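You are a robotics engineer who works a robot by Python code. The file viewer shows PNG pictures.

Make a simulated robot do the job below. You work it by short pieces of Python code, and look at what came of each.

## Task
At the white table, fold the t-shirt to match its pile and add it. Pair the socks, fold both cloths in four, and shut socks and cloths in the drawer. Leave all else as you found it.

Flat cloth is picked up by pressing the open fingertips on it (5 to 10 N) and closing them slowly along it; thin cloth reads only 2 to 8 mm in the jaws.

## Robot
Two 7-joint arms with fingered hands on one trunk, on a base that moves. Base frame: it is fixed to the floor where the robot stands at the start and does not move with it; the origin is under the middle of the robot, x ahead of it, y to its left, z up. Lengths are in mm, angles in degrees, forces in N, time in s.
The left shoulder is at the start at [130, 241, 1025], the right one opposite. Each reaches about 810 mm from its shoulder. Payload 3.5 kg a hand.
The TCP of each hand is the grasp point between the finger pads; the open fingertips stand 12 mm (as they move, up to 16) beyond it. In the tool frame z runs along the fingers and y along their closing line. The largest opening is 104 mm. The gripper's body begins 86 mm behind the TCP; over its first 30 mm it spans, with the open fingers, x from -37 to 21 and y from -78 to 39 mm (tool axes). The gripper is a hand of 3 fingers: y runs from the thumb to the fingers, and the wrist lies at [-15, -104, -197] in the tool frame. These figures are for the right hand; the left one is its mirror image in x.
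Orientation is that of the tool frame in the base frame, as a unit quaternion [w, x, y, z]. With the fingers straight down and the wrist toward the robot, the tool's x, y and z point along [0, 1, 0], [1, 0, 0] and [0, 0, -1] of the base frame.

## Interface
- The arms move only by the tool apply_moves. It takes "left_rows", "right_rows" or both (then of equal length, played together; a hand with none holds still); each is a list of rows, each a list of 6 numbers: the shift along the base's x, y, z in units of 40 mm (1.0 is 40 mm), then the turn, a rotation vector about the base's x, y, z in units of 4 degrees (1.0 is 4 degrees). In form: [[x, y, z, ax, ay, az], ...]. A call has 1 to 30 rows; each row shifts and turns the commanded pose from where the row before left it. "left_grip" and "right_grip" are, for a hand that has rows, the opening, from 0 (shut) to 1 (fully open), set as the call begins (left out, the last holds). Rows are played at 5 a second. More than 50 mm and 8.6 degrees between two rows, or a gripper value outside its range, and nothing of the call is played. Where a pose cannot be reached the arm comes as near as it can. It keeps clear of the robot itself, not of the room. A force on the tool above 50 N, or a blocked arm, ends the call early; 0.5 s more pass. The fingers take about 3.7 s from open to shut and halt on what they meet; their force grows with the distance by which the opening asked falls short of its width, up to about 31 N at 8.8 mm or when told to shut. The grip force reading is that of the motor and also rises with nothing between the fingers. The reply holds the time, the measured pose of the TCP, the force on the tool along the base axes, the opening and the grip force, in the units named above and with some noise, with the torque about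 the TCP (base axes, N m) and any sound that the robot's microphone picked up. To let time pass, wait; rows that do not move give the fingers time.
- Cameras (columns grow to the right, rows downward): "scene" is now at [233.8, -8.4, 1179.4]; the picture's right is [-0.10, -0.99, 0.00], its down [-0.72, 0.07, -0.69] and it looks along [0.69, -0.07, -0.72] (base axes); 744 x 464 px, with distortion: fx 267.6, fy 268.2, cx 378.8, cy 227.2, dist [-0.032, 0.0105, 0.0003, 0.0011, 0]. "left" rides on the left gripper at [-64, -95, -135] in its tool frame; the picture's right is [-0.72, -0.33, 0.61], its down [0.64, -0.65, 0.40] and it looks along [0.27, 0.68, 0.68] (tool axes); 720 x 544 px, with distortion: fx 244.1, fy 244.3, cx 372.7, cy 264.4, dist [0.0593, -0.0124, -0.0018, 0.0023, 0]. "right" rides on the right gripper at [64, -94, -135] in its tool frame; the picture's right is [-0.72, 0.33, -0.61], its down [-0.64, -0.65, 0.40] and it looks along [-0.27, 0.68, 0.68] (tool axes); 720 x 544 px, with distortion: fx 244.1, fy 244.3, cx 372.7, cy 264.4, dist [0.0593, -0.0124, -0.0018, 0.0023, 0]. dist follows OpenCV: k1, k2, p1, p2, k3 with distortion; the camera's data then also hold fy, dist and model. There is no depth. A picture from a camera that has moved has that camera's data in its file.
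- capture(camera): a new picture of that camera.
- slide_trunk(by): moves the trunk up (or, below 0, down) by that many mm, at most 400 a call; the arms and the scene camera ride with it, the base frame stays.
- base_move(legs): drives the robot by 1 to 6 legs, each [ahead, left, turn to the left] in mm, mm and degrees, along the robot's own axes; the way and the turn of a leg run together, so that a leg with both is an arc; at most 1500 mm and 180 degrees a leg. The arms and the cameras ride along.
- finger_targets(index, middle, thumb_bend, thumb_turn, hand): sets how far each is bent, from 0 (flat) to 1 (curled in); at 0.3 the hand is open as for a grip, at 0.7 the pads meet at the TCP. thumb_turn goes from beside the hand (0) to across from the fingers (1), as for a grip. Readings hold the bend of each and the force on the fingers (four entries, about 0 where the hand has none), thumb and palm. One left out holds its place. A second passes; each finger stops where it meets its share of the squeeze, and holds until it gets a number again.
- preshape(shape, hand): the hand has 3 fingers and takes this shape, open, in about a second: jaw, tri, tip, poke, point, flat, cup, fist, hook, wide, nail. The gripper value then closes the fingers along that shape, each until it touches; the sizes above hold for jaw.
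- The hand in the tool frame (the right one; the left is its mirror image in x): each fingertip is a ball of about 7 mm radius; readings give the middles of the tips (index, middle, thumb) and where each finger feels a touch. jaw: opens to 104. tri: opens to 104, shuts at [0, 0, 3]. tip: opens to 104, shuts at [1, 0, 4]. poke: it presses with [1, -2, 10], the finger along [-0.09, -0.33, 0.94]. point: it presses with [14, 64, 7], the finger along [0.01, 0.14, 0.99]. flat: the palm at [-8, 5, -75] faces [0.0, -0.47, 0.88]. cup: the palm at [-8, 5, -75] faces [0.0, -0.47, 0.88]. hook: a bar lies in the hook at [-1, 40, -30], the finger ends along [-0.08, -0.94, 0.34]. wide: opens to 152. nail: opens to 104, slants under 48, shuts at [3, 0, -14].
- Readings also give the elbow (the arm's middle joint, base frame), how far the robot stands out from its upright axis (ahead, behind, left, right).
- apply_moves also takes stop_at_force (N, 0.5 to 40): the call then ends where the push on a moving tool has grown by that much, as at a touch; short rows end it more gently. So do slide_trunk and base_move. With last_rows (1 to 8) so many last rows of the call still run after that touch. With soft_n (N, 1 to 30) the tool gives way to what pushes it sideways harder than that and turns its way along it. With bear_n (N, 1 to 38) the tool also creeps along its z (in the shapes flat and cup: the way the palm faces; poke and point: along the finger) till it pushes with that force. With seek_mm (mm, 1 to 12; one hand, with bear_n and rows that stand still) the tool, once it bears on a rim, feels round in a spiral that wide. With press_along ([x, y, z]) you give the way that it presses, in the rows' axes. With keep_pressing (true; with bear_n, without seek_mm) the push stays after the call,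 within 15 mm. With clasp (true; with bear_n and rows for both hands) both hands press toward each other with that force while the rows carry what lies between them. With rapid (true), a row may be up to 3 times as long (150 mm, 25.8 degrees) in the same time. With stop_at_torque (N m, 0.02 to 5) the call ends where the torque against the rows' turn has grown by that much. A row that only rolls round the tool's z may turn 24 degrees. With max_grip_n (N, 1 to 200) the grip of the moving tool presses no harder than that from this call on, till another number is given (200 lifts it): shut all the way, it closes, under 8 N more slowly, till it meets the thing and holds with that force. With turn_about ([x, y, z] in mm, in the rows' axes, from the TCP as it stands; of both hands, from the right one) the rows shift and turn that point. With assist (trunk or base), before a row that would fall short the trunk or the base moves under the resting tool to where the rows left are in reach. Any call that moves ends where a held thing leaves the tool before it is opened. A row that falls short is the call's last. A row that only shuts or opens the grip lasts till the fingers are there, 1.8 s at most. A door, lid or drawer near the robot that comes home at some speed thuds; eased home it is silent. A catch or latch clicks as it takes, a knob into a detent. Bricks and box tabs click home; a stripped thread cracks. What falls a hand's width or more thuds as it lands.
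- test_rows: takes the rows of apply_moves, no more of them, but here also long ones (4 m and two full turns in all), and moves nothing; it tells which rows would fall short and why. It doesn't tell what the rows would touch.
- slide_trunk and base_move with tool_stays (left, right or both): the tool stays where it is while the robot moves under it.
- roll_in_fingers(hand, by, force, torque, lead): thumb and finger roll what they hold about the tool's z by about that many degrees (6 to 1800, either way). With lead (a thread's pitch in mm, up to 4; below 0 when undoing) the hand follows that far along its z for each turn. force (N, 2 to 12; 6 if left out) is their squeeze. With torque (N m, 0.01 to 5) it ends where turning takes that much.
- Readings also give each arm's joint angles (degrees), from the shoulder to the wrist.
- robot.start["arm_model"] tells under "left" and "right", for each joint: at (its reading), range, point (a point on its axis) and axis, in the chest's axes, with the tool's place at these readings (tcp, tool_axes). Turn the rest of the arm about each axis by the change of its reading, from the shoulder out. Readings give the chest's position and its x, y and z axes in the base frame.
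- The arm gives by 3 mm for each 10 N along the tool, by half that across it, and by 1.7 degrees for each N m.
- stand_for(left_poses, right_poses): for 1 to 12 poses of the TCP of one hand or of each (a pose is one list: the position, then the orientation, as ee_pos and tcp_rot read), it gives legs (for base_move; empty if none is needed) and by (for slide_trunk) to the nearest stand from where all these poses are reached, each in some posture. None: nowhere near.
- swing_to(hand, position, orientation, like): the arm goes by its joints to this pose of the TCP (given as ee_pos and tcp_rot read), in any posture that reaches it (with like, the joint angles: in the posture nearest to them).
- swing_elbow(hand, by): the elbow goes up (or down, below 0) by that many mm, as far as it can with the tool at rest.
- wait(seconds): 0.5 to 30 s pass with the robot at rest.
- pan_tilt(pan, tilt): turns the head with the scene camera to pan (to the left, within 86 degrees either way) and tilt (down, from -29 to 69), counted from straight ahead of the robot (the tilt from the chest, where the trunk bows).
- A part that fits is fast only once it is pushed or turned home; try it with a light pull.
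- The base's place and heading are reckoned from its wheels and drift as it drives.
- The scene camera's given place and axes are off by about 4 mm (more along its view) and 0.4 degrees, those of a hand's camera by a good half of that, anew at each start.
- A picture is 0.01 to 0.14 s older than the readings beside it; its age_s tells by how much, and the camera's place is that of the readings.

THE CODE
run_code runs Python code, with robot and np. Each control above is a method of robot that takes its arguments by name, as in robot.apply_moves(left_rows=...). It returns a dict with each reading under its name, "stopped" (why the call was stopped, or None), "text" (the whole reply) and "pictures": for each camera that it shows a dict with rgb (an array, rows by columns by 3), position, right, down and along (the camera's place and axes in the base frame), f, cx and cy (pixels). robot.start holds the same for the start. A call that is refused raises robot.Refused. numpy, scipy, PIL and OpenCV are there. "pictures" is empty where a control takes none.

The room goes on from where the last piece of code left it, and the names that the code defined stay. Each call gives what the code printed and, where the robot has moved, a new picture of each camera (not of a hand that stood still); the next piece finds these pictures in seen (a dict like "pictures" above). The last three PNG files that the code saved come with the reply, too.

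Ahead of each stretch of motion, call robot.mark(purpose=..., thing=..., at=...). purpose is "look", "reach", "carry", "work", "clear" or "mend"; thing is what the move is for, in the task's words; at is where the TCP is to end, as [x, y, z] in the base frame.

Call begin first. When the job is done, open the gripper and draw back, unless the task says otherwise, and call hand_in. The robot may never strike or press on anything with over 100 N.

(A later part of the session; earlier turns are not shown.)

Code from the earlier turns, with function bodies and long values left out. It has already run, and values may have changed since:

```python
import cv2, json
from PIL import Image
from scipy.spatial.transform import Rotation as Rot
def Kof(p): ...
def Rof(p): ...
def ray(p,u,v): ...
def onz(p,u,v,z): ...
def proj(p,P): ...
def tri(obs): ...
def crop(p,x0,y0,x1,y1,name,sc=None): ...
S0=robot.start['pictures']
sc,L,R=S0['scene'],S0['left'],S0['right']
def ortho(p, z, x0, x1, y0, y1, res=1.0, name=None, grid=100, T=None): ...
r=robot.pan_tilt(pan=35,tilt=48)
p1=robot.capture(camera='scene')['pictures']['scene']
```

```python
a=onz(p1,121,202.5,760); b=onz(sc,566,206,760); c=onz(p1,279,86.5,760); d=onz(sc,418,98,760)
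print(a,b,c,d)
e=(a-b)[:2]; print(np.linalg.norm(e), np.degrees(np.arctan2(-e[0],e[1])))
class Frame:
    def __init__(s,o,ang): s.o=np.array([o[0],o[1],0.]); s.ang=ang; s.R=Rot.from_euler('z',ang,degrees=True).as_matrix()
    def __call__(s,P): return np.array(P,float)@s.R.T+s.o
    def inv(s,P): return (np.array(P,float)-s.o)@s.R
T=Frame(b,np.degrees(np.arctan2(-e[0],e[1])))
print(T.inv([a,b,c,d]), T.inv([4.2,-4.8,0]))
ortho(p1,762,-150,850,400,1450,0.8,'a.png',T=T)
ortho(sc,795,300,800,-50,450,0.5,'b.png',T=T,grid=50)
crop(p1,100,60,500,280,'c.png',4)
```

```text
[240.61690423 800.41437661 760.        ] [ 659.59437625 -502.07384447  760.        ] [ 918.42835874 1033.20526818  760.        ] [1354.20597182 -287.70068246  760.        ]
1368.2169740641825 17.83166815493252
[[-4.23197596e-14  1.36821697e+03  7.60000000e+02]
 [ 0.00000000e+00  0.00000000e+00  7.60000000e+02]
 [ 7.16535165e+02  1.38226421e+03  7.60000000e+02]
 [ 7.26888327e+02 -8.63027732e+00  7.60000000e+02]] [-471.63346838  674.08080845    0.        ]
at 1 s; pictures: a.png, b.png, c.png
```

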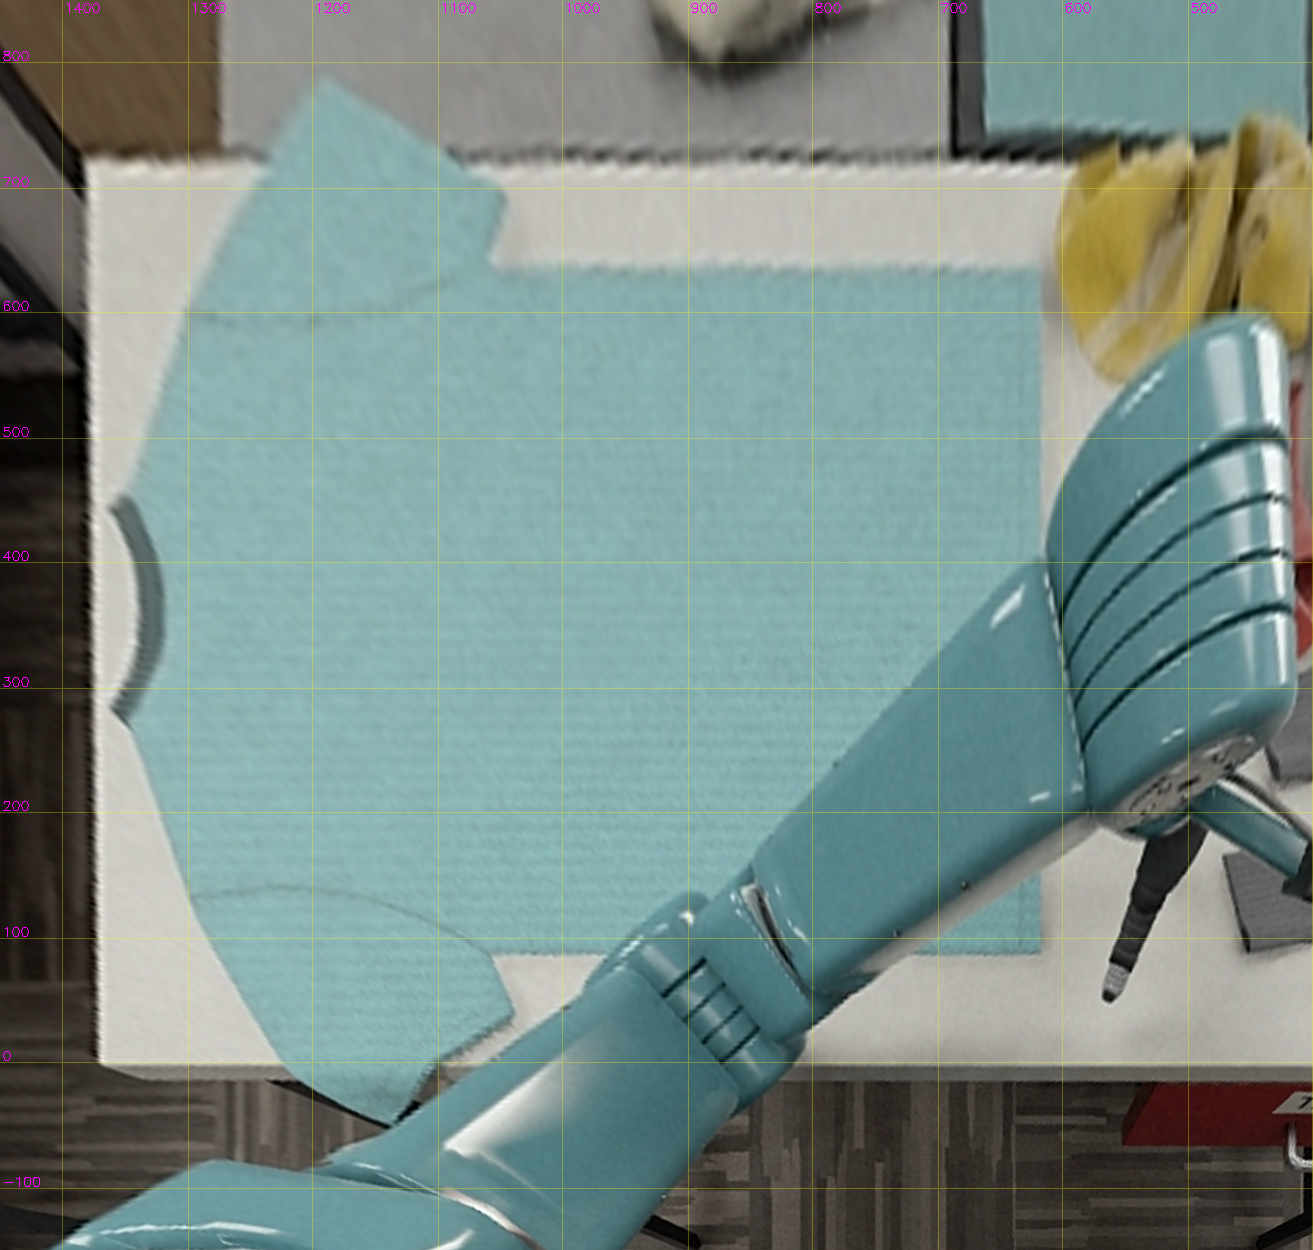

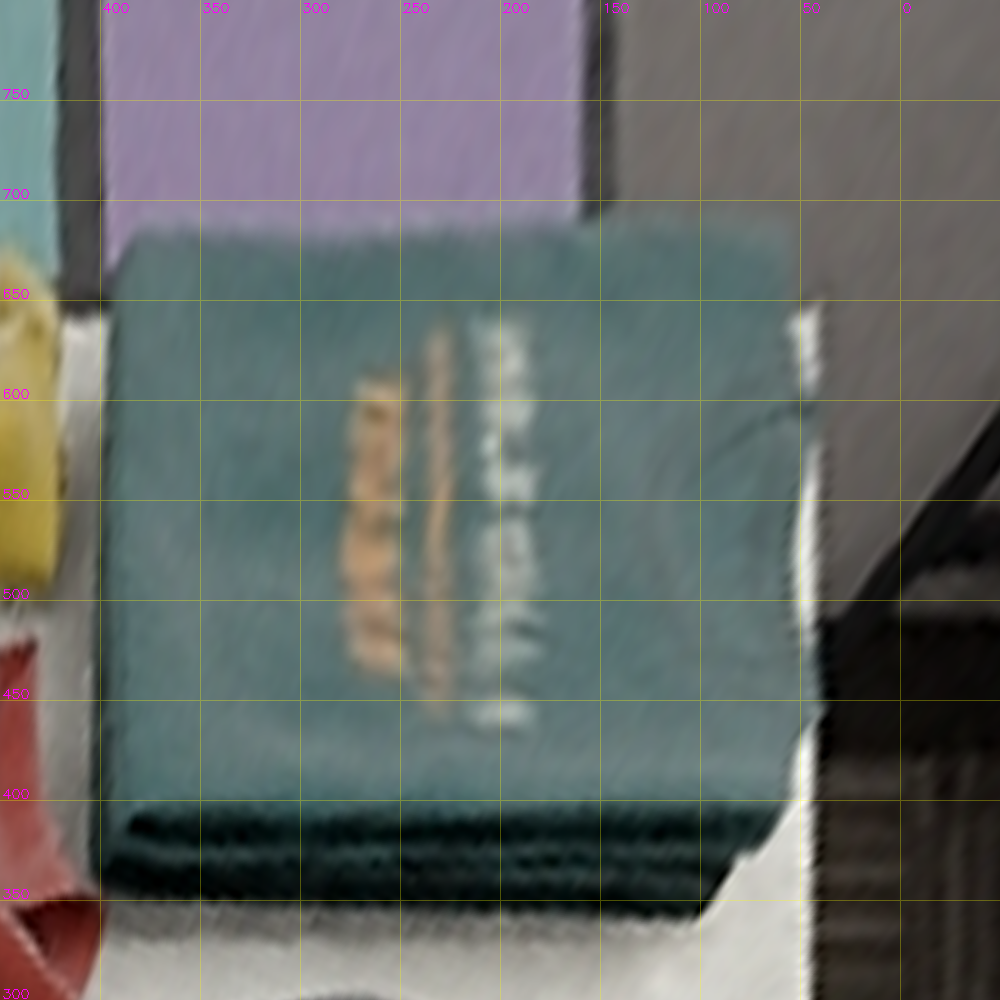

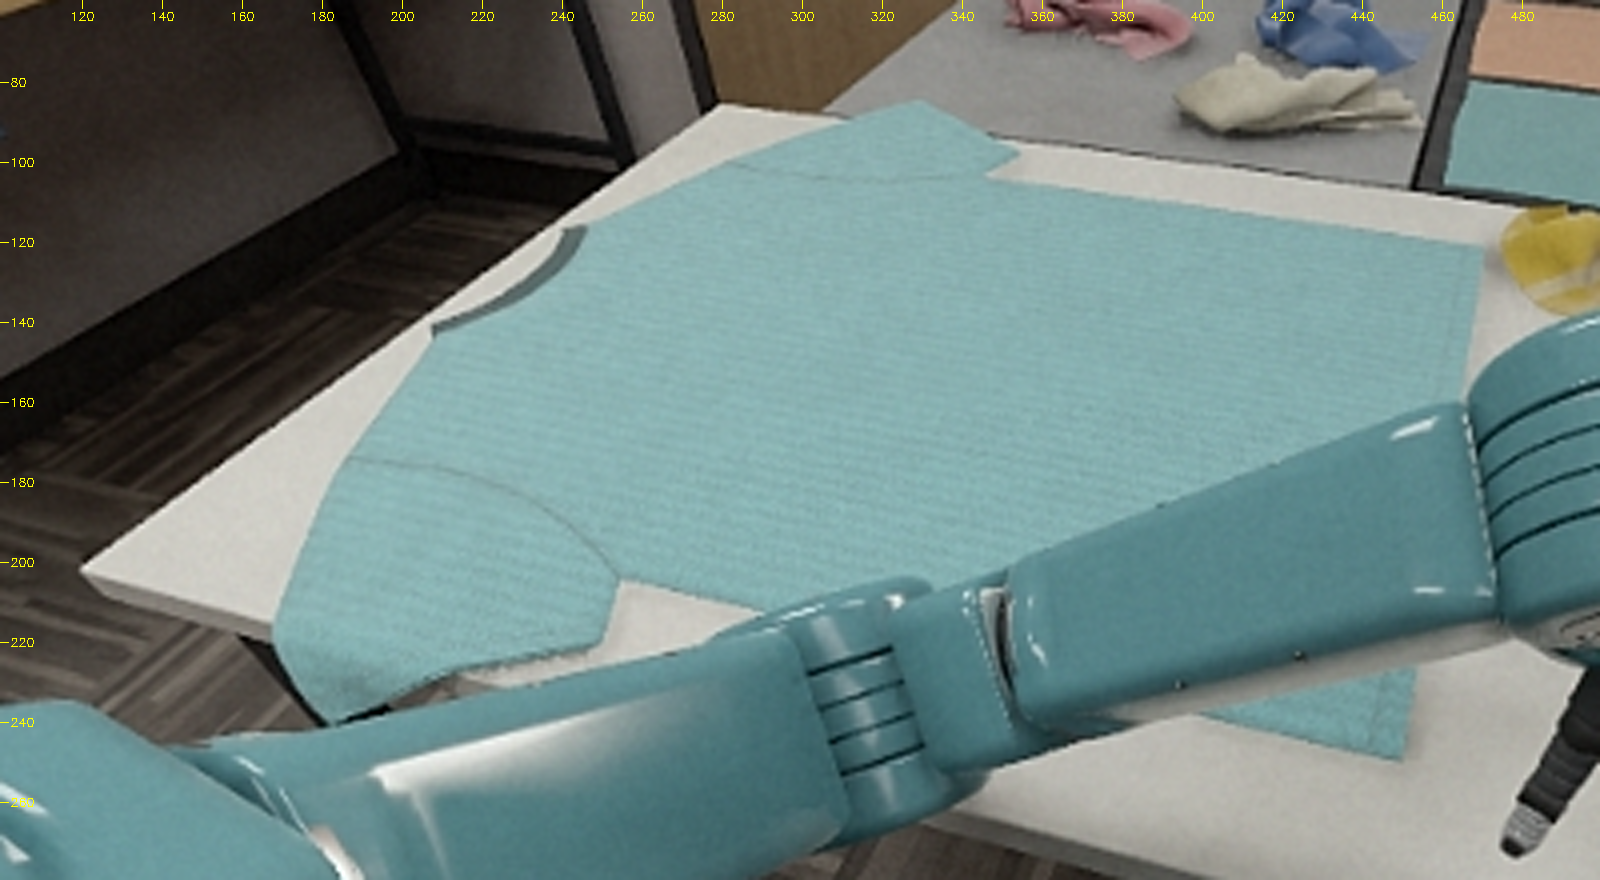

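```python
robot.mark(purpose='look',thing='white table',at=[565,50,808])
r=robot.pan_tilt(pan=18,tilt=69)
p2=robot.capture(camera='scene')['pictures']['scene']
print({a:b for a,b in p2.items() if a!='rgb'})
Image.fromarray(p2['rgb']).resize((1488,928),Image.LANCZOS).save('a.png')
def Q(R): 
    q=Rot.from_matrix(R).as_quat(); return [q[3],q[0],q[1],q[2]]
def Rq(q): return Rot.from_quat([q[1],q[2],q[3],q[0]]).as_matrix()
R0=np.array([[0,1,0],[1,0,0],[0,0,-1.]]).T
def ori(yaw=0,pitch=0,roll=0):
    # pitch>0: fingers lean forward ; yaw about z
    return (Rot.from_euler('z',yaw,degrees=True)*Rot.from_euler('y',-pitch,degrees=True)*Rot.from_euler('x',roll,degrees=True)).as_matrix()@R0
for x in [700,750,800,850,900]:
    for pt in [0,20,40]:
        r=robot.stand_for(left_poses=[[x,260,770]+Q(ori(0,pt))],right_poses=[[x,-260,770]+Q(ori(0,pt))])
        print(x,pt,{k:v for k,v in r.items() if k in('legs','by')})
print(r['text'])
```

```text
{'position': array([ 206.4,   17.4, 1151.7]), 'right': array([ 0.3082, -0.9513,  0.    ]), 'down': array([-0.8871, -0.2874, -0.3613]), 'along': array([ 0.3437,  0.1113, -0.9325]), 'f': 267.6, 'cx': 378.8, 'cy': 227.2, 'fy': 268.2, 'dist': array([-0.032 ,  0.0105,  0.0003,  0.0011,  0.    ]), 'model': 'radial', 'age_s': 0.044}
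700 0 {'legs': [], 'by': -100.0}
700 20 {'legs': [], 'by': 0.0}
700 40 {'legs': [], 'by': 0.0}
750 0 {'legs': [[75.0, 0.0, 0.0]], 'by': 0.0}
750 20 {'legs': [], 'by': 0.0}
750 40 {'legs': [], 'by': 0.0}
800 0 {'legs': [[75.0, 0.0, 0.0]], 'by': -100.0}
800 20 {'legs': [], 'by': -100.0}
800 40 {'legs': [], 'by': -100.0}
850 0 {'legs': [[150.0, 0.0, 0.0]], 'by': -100.0}
850 20 {'legs': [[75.0, 0.0, 0.0]], 'by': -100.0}
850 40 {'legs': [[75.0, 0.0, 0.0]], 'by': -100.0}
900 0 {'legs': [[225.0, 0.0, 0.0]], 'by': 0.0}
900 20 {'legs': [[150.0, 0.0, 0.0]], 'by': 0.0}
900 40 {'legs': [[75.0, 0.0, 0.0]], 'by': -100.0}
legs: [[75.0, 0.0, 0.0]]
by: -100.0
at 3 s; pictures: scene, a.png
```

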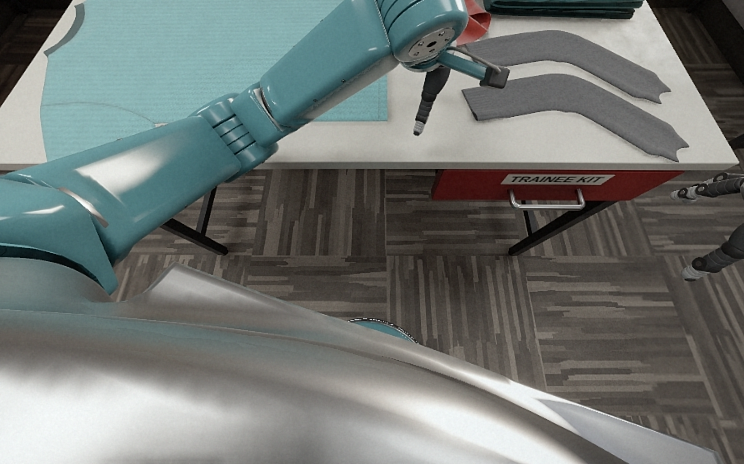

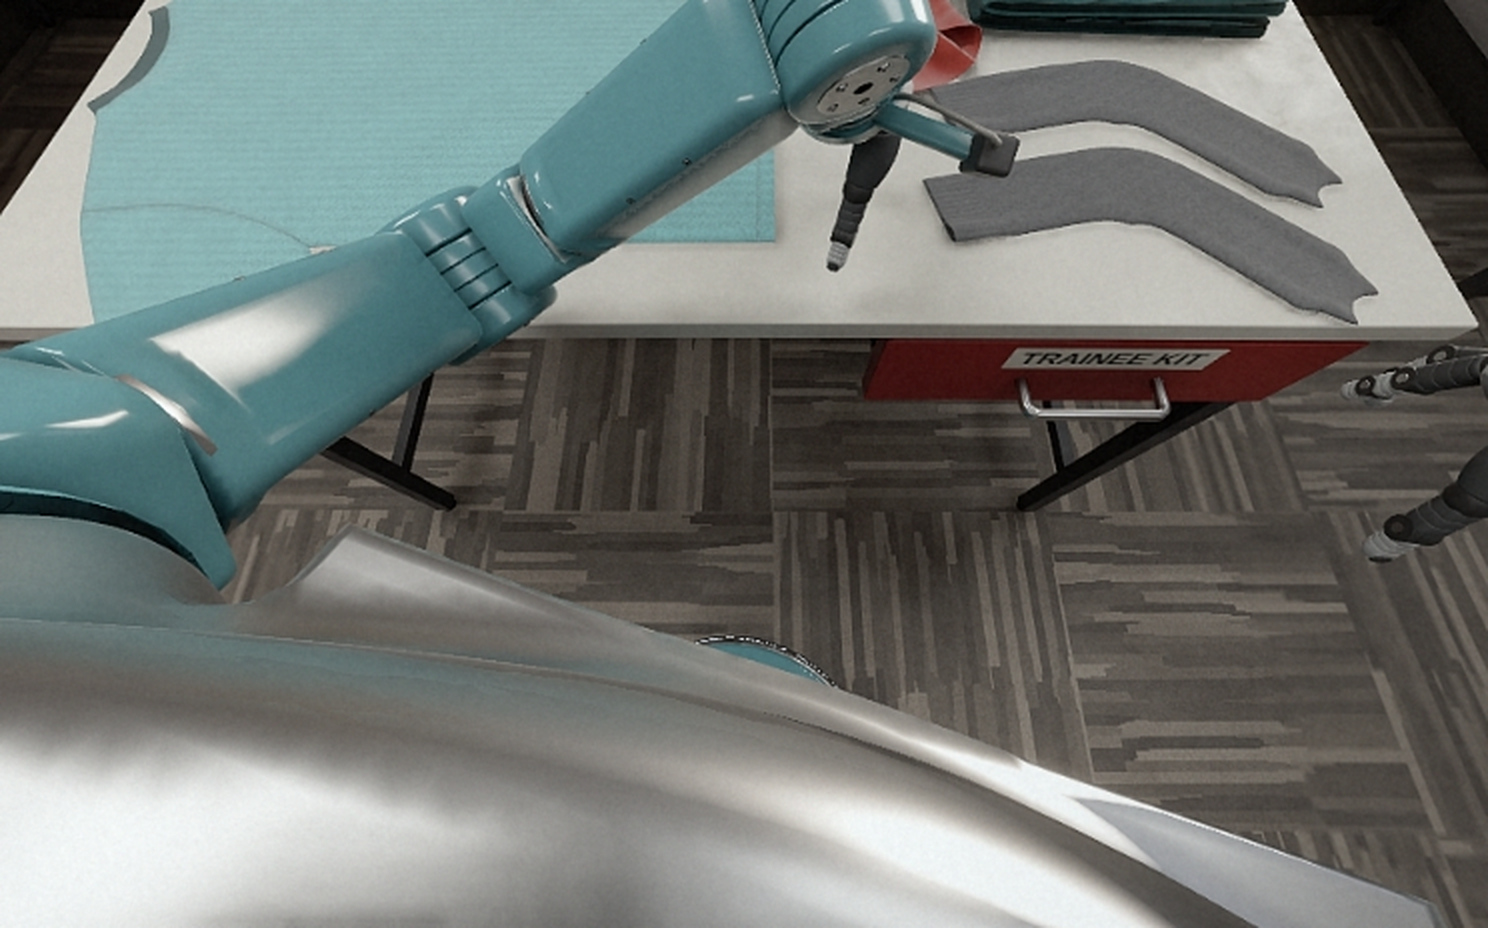

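```python
ST={}
def upd(r,show=True,keys=None):
    for k,v in r.items():
        if k not in('text','pictures'): ST[k]=v
    if show:
        print('t',r.get('time'),'stopped:',r.get('stopped'))
        for h in('left','right'):
            if h+'_ee_pos' in r:
                print(' ',h,'T',T.inv(r[h+'_ee_pos']).round(1),'F',r[h+'_force'],'gap',r[h+'_finger_gap'],'gf',r[h+'_grasp_force'],'elb',T.inv(r[h+'_elbow']).round(),'q',r[h+'_joint angles'])
        known=set(k for k in r.keys())
        for l in r['text'].split('\n'):
            k=l.split(':')[0]
            if k not in robot.start: print('  >',l)
    return r
def pos(h): return T.inv(ST[h+'_ee_pos'])
def rot(h): return T.R.T@Rq(ST[h+'_tcp_rot'])
def basepose():
    x,y,a=ST['robot x, y, heading']; p=T.inv([x,y,0]); return np.array([p[0],p[1],a-T.ang])
def mark(purpose,thing,atT): robot.mark(purpose=purpose,thing=thing,at=[float(round(x)) for x in T(atT)])
def leg_to(u,v,ang,frm=None):
    b=basepose() if frm is None else frm
    da=ang-b[2]; d=Rot.from_euler('z',-b[2],degrees=True).apply([u-b[0],v-b[1],0])[:2]
    th=np.radians(da)
    if abs(th)>1e-4:
        V=np.array([[np.sin(th),-(1-np.cos(th))],[1-np.cos(th),np.sin(th)]])/th
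        d=np.linalg.solve(V,d)
    return [float(d[0]),float(d[1]),float(da)]
def cam(c='scene'): return robot.capture(camera=c)['pictures'][c]
upd(robot.start,False)
mark('reach','t-shirt',[30,1200,900])
r=upd(robot.slide_trunk(by=200)); print(r['chest position'],r['chest axes'])
lg=leg_to(-470,915,0); print(lg)
r=upd(robot.base_move(legs=[lg])); print(basepose(), r['stands out'])
r=upd(robot.pan_tilt(pan=0,tilt=50),False)
```

```text
t 5.8 stopped: None
  left T [  79.3  554.8 1006.8] F [-0.3, 0.5, -0.2] gap 103.7 gf 0.0 elb [-117.  808. 1046.] q [54.9, 1.5, -36.5, 93.5, 8.4, -102.1, 37.5]
  right T [-148.4  214.9 1006.8] F [0.2, 0.3, 0.4] gap 103.7 gf 0.0 elb [-508.  147. 1130.] q [29.4, 68.4, -18.0, 126.4, 53.2, -78.9, 41.0]
[39.2, 0.1, 1230.7] [[0.9941, 0.0, -0.1085], [0.0, 1.0, -0.0001], [0.1085, 0.0001, 0.9941]]
[-35.758115890078905, 239.26167761097628, 17.731668154932517]
t 7.9 stopped: None
  left T [  91.9  968.1 1008.1] F [-0.2, 0.4, -0.4] gap 103.7 gf 0.0 elb [-172. 1149. 1047.] q [55.0, 1.5, -36.5, 93.5, 8.4, -102.2, 37.6]
  right T [ -21.2  575.5 1007.8] F [0.1, 1.0, 0.0] gap 103.7 gf 0.1 elb [-343.  400. 1130.] q [29.4, 68.4, -18.0, 126.5, 53.3, -78.9, 41.0]
[-4.70911994e+02  9.20917859e+02  6.83318451e-02] [640.0, 240.0, 310.0, 590.0]
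at 9 s; pictures: scene, right, left
```

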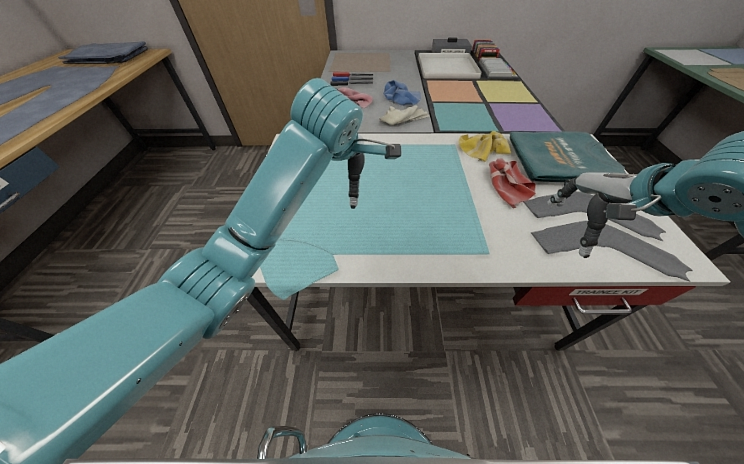

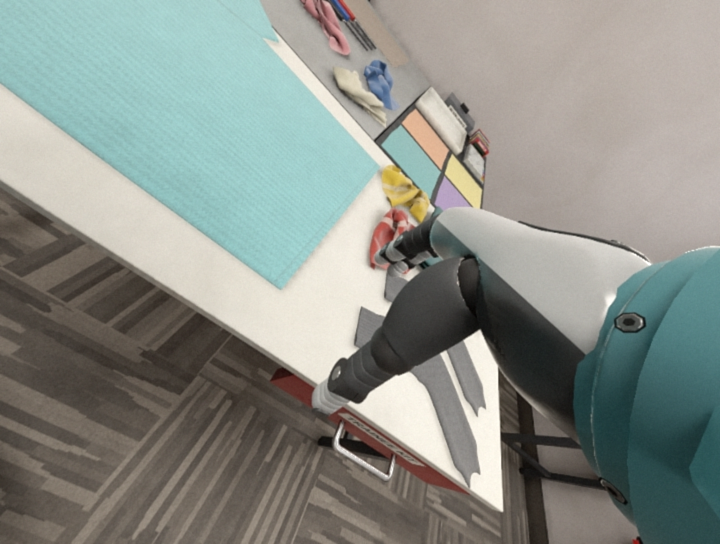

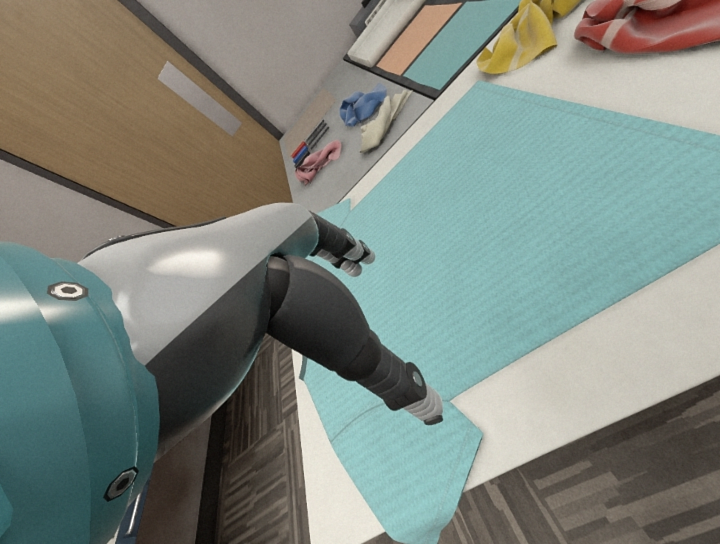

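```python
P=dict(seen)
print({a:b for a,b in P['scene'].items() if a in('position','along')}, T.inv(P['scene']['position']))
crop(P['scene'],240,110,744,350,'a.png',3)
a=ortho(P['scene'],760,-150,800,-50,1450,1.0,T=T)
b=ortho(P['left'],760,-150,800,400,1450,1.4,T=T)
c=ortho(P['right'],760,-150,800,-50,1000,1.4,T=T)
Image.fromarray(a).save('b.png')
Image.fromarray(np.hstack([b,c])).save('c.png')
```

```text
{'position': array([  59.4,  269.7, 1380.4]), 'along': array([ 0.6129,  0.197 , -0.7652])} [-335.02745528  918.49047926 1380.4       ]
at 9 s; pictures: a.png, b.png, c.png
```

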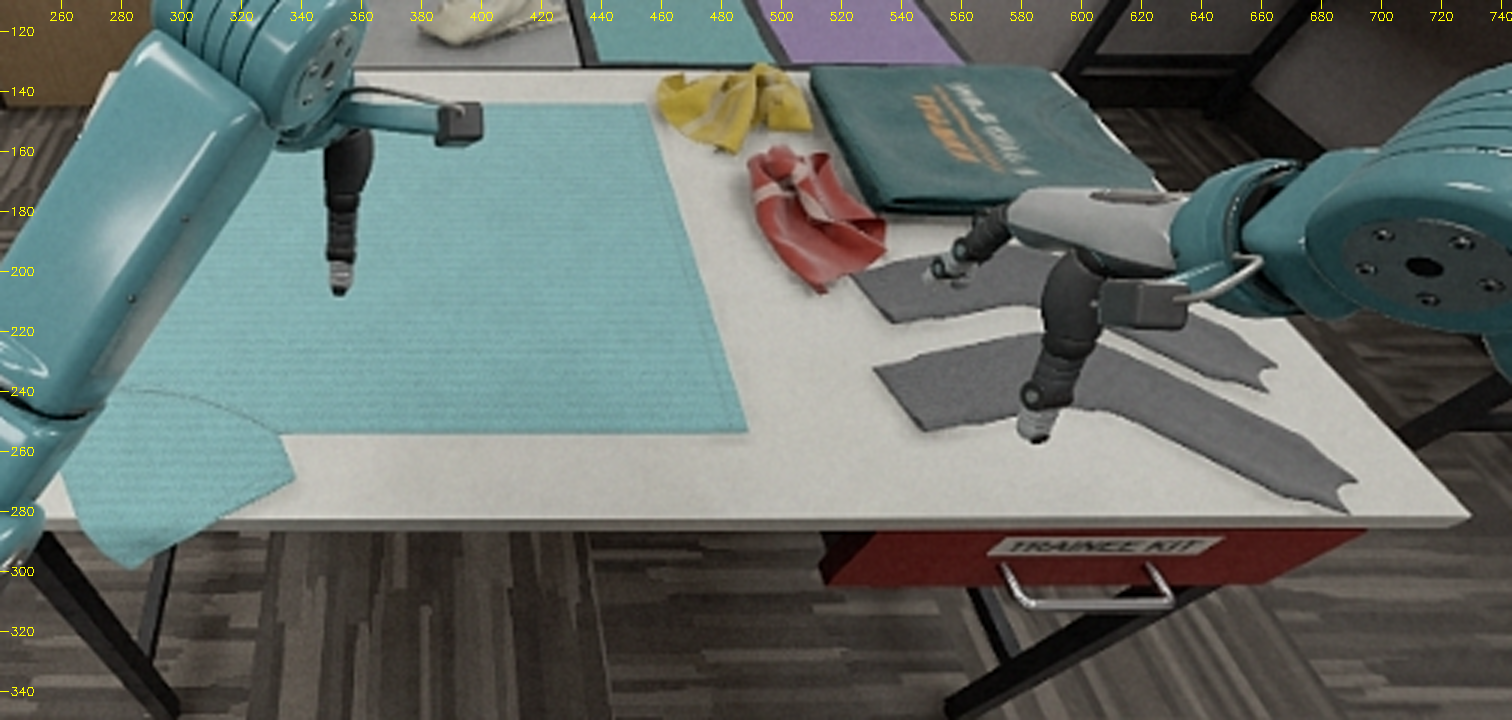

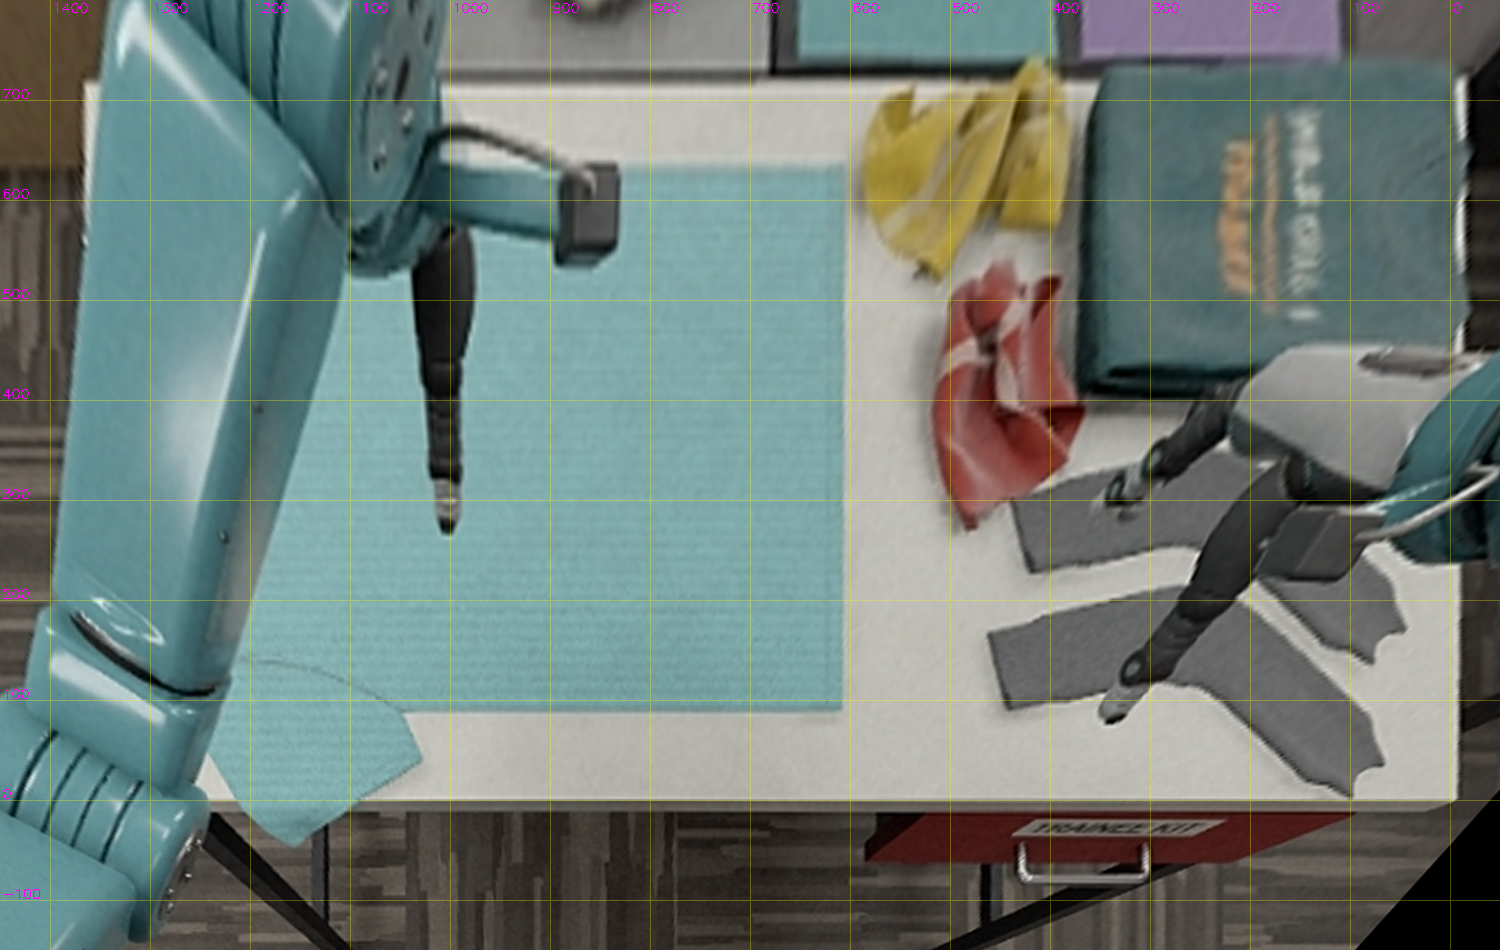

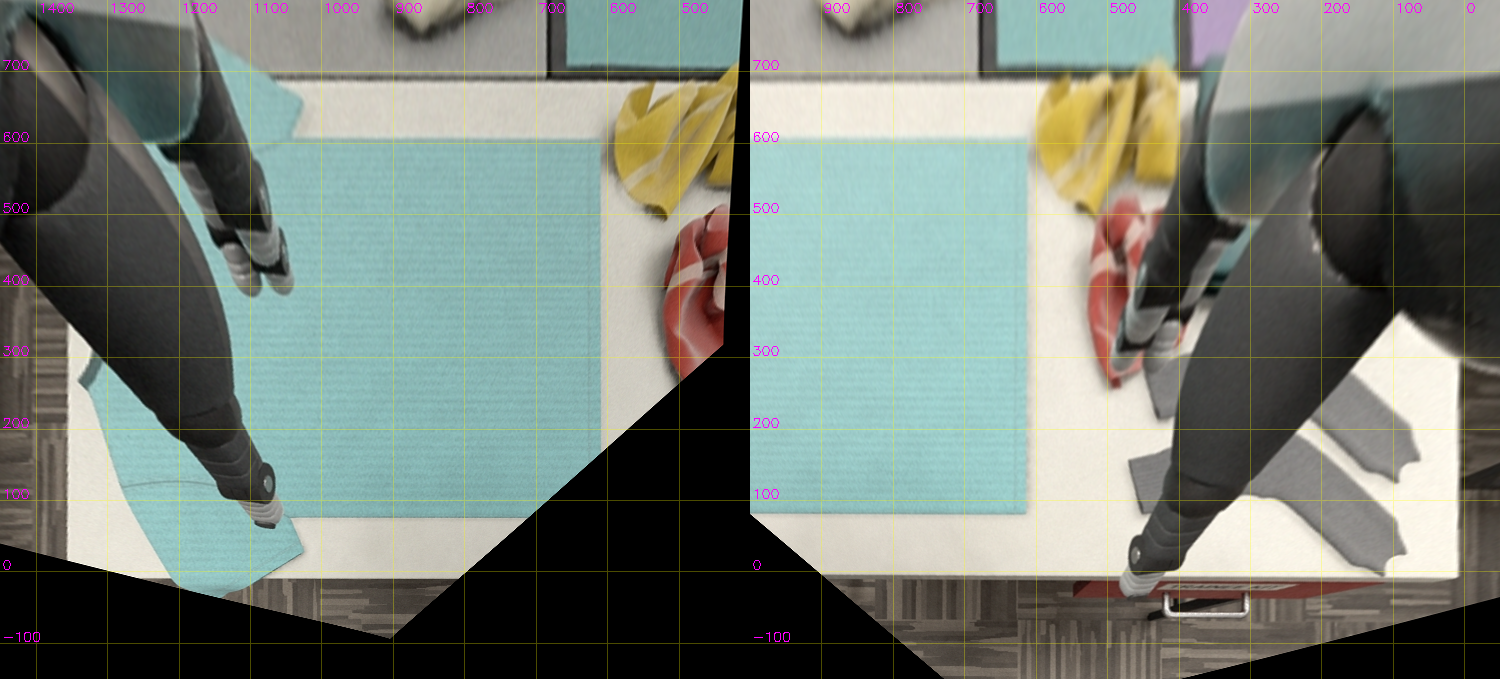

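```python
from scipy.spatial.transform import Slerp
from scipy.interpolate import PchipInterpolator
def mkrows(paths,step=40.,astep=7.,n=None,ease=True):
    # paths: {hand:[(posT,RT or None),...]} same number of waypoints; returns rows per hand
    W={}
    for h,wp in paths.items():
        ps=[pos(h)];Rs=[rot(h)]
        for w in wp:
            ps.append(np.array(w[0],float)); Rs.append(Rs[-1] if (len(w)<2 or w[1] is None) else w[1])
        W[h]=(np.array(ps),Rot.from_matrix(np.array(Rs)))
    m=len(next(iter(W.values()))[0])
    seg=np.zeros(m-1)
    for h,(ps,Rs) in W.items():
        d=np.linalg.norm(np.diff(ps,axis=0),axis=1)/step
        a=np.degrees((Rs[1:]*Rs[:-1].inv()).magnitude())/astep
        seg=np.maximum(seg,np.maximum(d,a))
    seg=np.maximum(seg,1e-3); s=np.r_[0,np.cumsum(seg)]
    N=n or max(1,int(np.ceil(s[-1]*(1.2 if ease else 1.0))))
    while True:
        t=np.linspace(0,1,N+1)
        if ease and N>2:
            tt=np.linspace(0,1,401); e=min(0.3,2.0/N); w=np.minimum(1,np.minimum(0.25+tt/e,0.25+(1-tt)/e)); c=np.r_[0,np.cumsum((w[1:]+w[:-1])/2)]; t=np.interp(t,tt,c/c[-1])
        t=np.clip(t*s[-1],0,s[-1]); out={};ok=True
        for h,(ps,Rs) in W.items():
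            pp=PchipInterpolator(s,ps)(t) if m>2 else ps[0]+np.outer(t/s[-1],ps[1]-ps[0])
            rr=Slerp(s,Rs)(t)
            dp=np.diff(pp,axis=0)@T.R.T; dr=np.degrees((rr[1:]*rr[:-1].inv()).as_rotvec())@T.R.T
            if np.linalg.norm(dp,axis=1).max()>49.5 or np.linalg.norm(dr,axis=1).max()>8.5: ok=False
            out[h]=np.hstack([dp/40,dr/4]).tolist()
        if ok: return out
        N+=1
def go(left=None,right=None,step=40.,astep=7.,n=None,ease=True,test=False,show=True,lg=None,rg=None,hold=0,**kw):
    paths={h:w for h,w in(('left',left),('right',right)) if w is not None}
    rows=mkrows(paths,step,astep,n,ease)
    for h in rows: rows[h]+= [[0.]*6]*hold
    N=len(next(iter(rows.values())))
    if test:
        k=int(np.ceil(N/30)); a={}
        for h,v in rows.items():
            v=np.array(v); a[h+'_rows']=[np.r_[v[i:i+k,:3].sum(0),np.degrees(np.prod([1])*_comp(v[i:i+k,3:]))/4].tolist() for i in range(0,N,k)]
        r=robot.test_rows(**a); print('TEST',N,r['text']); return r
    for i in range(0,N,30):
        a={h+'_rows':v[i:i+30] for h,v in rows.items()}
        if lg is not None: a['left_grip']=lg
        if rg is not None: a['right_grip']=rg
        r=robot.apply_moves(**a,**kw); upd(r,show and (i+30>=N or r['stopped'] is not None))
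        if r['stopped']: break
    return r
def _comp(v):
    R=Rot.identity()
    for x in v: R=Rot.from_rotvec(np.radians(x*4))*R
    return R.as_rotvec()
CAL=[]
def keep(pics=None):
    pics=pics or {c:cam(c) for c in('scene','left','right')}
    CAL.append((pics,dict(ST))); return pics
keep(P)
GL=np.array([36,1183,765.]); GR=np.array([120,638,765.])
mark('reach','t-shirt',GR)
go(left=[(GL+[0,0,60],ori())],right=[(GR+[0,0,60],ori())],test=True)
r=go(left=[(GL+[0,0,60],ori())],right=[(GR+[0,0,60],ori())],lg=.5,rg=.5)
print(r['left_fingertips'],r['right_fingertips'])
```

```text
TEST 9 every row is in reach
left fingertips at the last pose, as now bent (base frame): [[389.0, 646.0, 822.0], [385.0, 663.0, 821.0], [276.0, 617.0, 823.0]]
right fingertips at the last pose, as now bent (base frame): [[632.0, 165.0, 822.0], [638.0, 149.0, 821.0], [522.0, 124.0, 823.0]]
t 12.1 stopped: None
  left T [  35.8 1181.9  824.5] F [-0.6, 0.6, -0.4] gap 51.5 gf 0.1 elb [-314. 1327.  997.] q [23.8, 36.5, -29.1, 103.4, 20.8, -68.3, 34.0]
  right T [119.6 637.2 824.7] F [-0.2, 0.7, 0.5] gap 51.5 gf 0.1 elb [-248.  525. 1028.] q [41.0, 33.7, -38.1, 80.4, 28.6, -59.8, 28.6]
  > left joints allow a turn about the tool's z of: [140.0, -160.0]
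  > right joints allow a turn about the tool's z of: [100.0, -70.0]
[[-5.7, 33.0, 4.1], [11.7, 33.4, 3.9], [0.1, -32.7, 3.3]] [[6.1, 32.5, 3.7], [-10.3, 33.6, 4.3], [-0.6, -34.1, 3.1]]
at 12 s; pictures: scene, right, left
```

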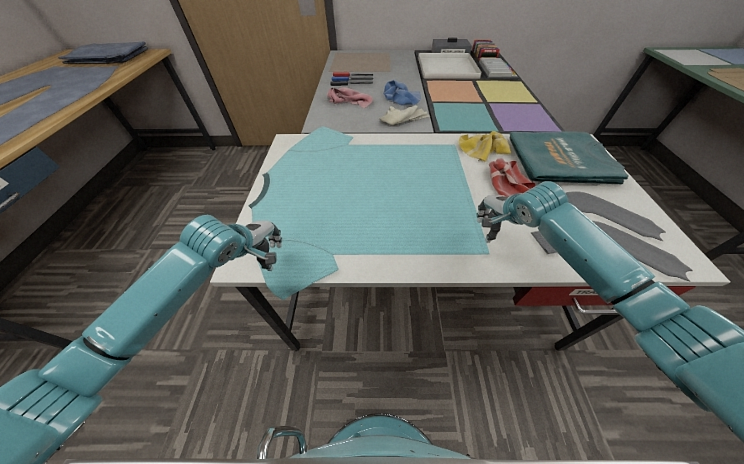

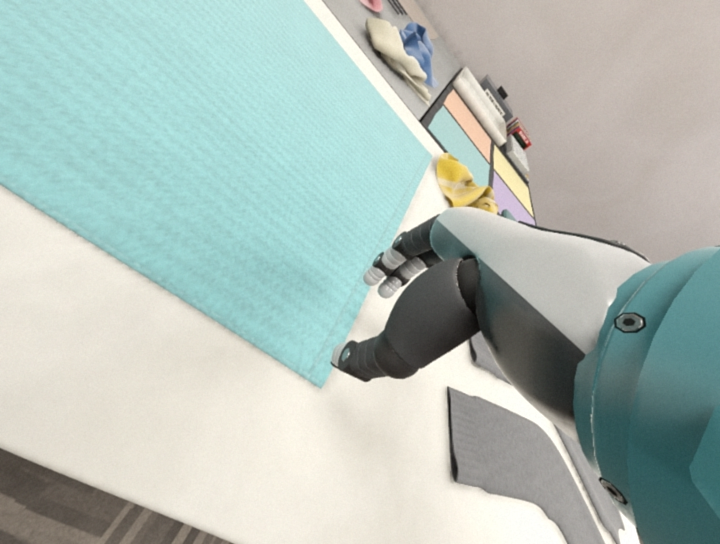

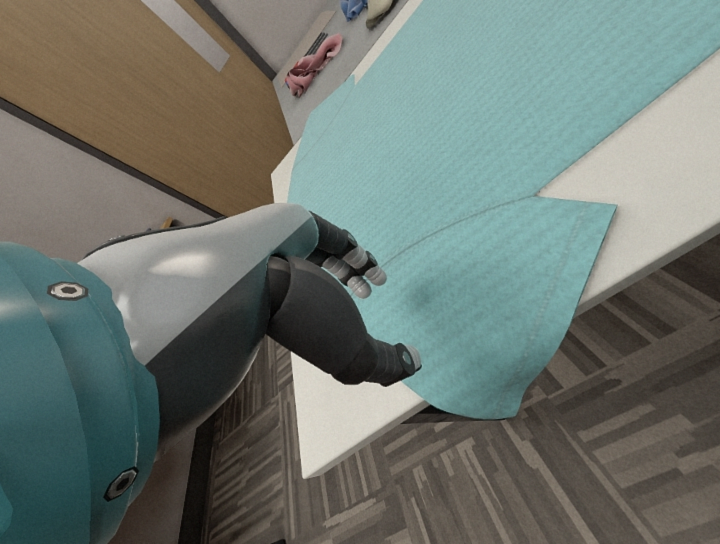

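```python
P1=keep(dict(seen))
def sheet(items,name,r=12,sc=8):
    tiles=[]
    for lab,p,u,v in items:
        M=np.array([[1/sc,0,u-r+.5/sc],[0,1/sc,v-r+.5/sc]])
        t=cv2.warpAffine(p['rgb'],M,(2*r*sc,2*r*sc),flags=cv2.INTER_CUBIC|cv2.WARP_INVERSE_MAP)
        cv2.circle(t,(r*sc,r*sc),2,(255,0,0),-1); cv2.putText(t,lab,(3,14),0,.5,(255,0,255),1); tiles.append(t)
    while len(tiles)%7: tiles.append(np.zeros_like(tiles[0]))
    Image.fromarray(np.vstack([np.hstack(tiles[i:i+7]) for i in range(0,len(tiles),7)])).save(name)
I={'s':P1['scene'],'l0':P['left'],'r0':P['right'],'l1':P1['left'],'r1':P1['right']}
OB={'A':{'s':(488.5,253.5),'r0':(280,289),'r1':(321,387)},
'B':{'s':(455,144),'l0':(480,81),'r0':(380,166),'r1':(433,154)},
'C':{'s':(333.5,254),'l0':(449,402),'l1':(535,195)},
'D':{'s':(338,269.5),'l0':(482,432),'l1':(616,205)},
'E':{'s':(349,144),'l1':(352,84)},
'F':{'s':(211,282),'l1':(303,476)},
'G':{'s':(730,281.5),'r0':(503,511)},
'H':{'s':(276,133.5),'l1':(272,174)},
'J':{'s':(531,232),'r1':(448,387),'r0':(361,306)},
'K':{'s':(547.5,253),'r1':(455,482),'r0':(356,346)}}
sheet([(k+c,I[c],*uv) for k,o in OB.items() for c,uv in o.items()],'a.png')
```

```text
at 12 s; pictures: a.png
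```

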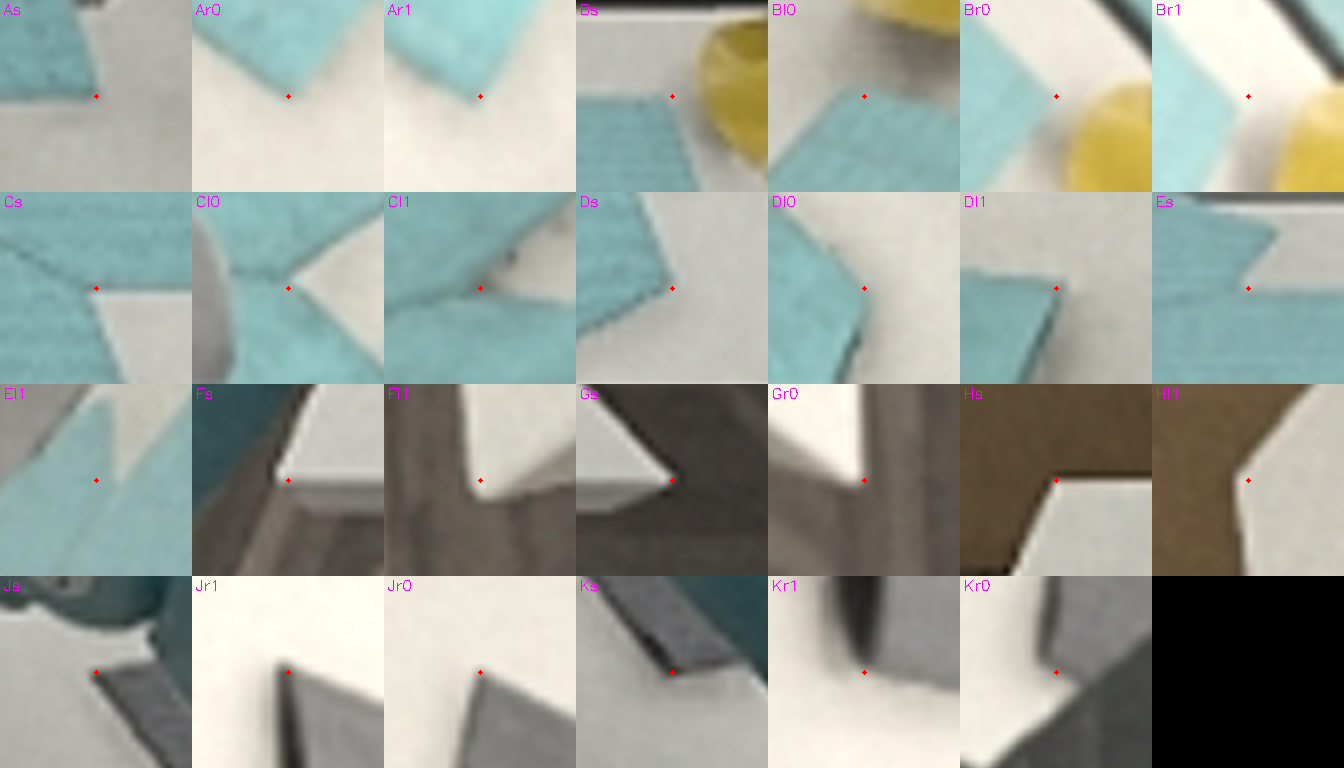

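```python
from scipy.optimize import least_squares
OB={'A':{'s':(488.9,253.6),'r0':(280,289.4),'r1':(320.6,387.9)},
'B':{'s':(454.3,144.1),'l0':(478.7,80),'r0':(379.3,165.8),'r1':(431.6,155.3)},
'C':{'s':(332.6,254.3),'l0':(449.2,400.6),'l1':(535.6,195.3)},
'D':{'s':(338,269.4),'l0':(482.3,432.6),'l1':(617,204.2)},
'E':{'s':(347.2,144.4),'l1':(354.6,84.8)},
'F':{'s':(209.4,281.9),'l1':(302.2,478.3)},
'G':{'s':(730.6,281.6),'r0':(503,511.6)},
'H':{'s':(275.7,133.4),'l1':(270.1,174.2)},
'J':{'s':(530.5,232),'r1':(447.2,386),'r0':(360.8,305.4)},
'K':{'s':(547.6,253.4),'r1':(455.2,481.8),'r0':(354,344.6)}}
DZ=dict(A=2,B=2,C=2,D=3,E=2,F=0,G=0,H=0,J=4,K=3)
CORR={'scene':np.zeros(6),'left':np.zeros(6),'right':np.zeros(6)}
def fixp(p,c):
    q=dict(p); R=Rof(p); R2=Rot.from_rotvec(np.radians(c[:3])).as_matrix()@R
    q['right'],q['down'],q['along']=R2; q['position']=np.array(p['position'],float)+R.T@c[3:]; return q
nm={'s':'scene','l':'left','r':'right'}
ks=list(OB)
def res(x,zfix=None):
    C={'scene':x[:6],'left':x[6:12],'right':x[12:18]}; z=x[18]; o=[]
    for i,k in enumerate(ks):
        X=[x[19+2*i],x[20+2*i],z+DZ[k]]
        for c,uv in OB[k].items(): o+=list((proj(fixp(I[c],C[nm[c[0]]]),X)[0]-uv)/.5)
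    o+=list(x[:3]/.4)+list(x[3:6]/4)+list(x[6:9]/.25)+list(x[9:12]/2.5)+list(x[12:15]/.25)+list(x[15:18]/2.5)
    if zfix: o.append((z-zfix)/.7)
    return np.array(o)
x0=np.r_[np.zeros(18),760,np.concatenate([onz(I['s'],*OB[k]['s'],760)[:2] for k in ks])]
so=least_squares(res,x0); x=so.x
print(x[:19].round(2), np.sqrt(np.mean(so.fun**2)))
for i,k in enumerate(ks): print(k,T.inv([x[19+2*i],x[20+2*i],x[18]]).round(1))
```

```text
[ 5.2000e-01  1.4000e-01  6.0000e-02  2.0000e+00  1.5000e+00  5.0000e+00
  3.0000e-02  1.0000e-01  2.7000e-01 -1.8500e+00  8.3000e-01  5.2000e-01
 -1.3000e-01  5.0000e-02  5.0000e-02  1.3500e+00  1.0100e+00 -1.4800e+00
  7.6167e+02] 0.6115938073503608
A [ 79.7 615.1 761.7]
B [602.8 615.2 761.7]
C [  74.7 1043.9  761.7]
D [  29.5 1025.   761.7]
E [ 602.4 1045.7  761.7]
F [  -8.2 1355.3  761.7]
G [ -6.8   8.2 761.7]
H [ 687.  1358.3  761.7]
J [154.  474.5 761.7]
K [ 78.  451.  761.7]
at 12 s; pictures: none, as the robot has not moved
```

```python
CORR={'scene':x[:6].copy(),'left':x[6:12].copy(),'right':x[12:18].copy()}
def cam(c='scene'): return fixp(robot.capture(camera=c)['pictures'][c],CORR[c])
def camavg(c='scene',n=4):
    ps=[cam(c) for i in range(n)]; p=ps[0]; p['rgb']=np.mean([q['rgb'].astype(float) for q in ps],0).round().astype(np.uint8); return p
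T=Frame(T([-7.5,8,0]),T.ang)
ZT=761
s=camavg()
ortho(s,ZT+2,-100,800,550,1400,0.7,'a.png',T=T,grid=50)
ortho(s,ZT+32,300,750,-50,450,0.45,'b.png',T=T,grid=50)
crop(s,490,115,640,200,'c.png',9)
print(pos('left'),pos('right'))
```

```text
[  43.34302367 1173.87487106  824.5       ] [127.06465021 629.17004342 824.7       ]
at 12 s; pictures: a.png, b.png, c.png
```

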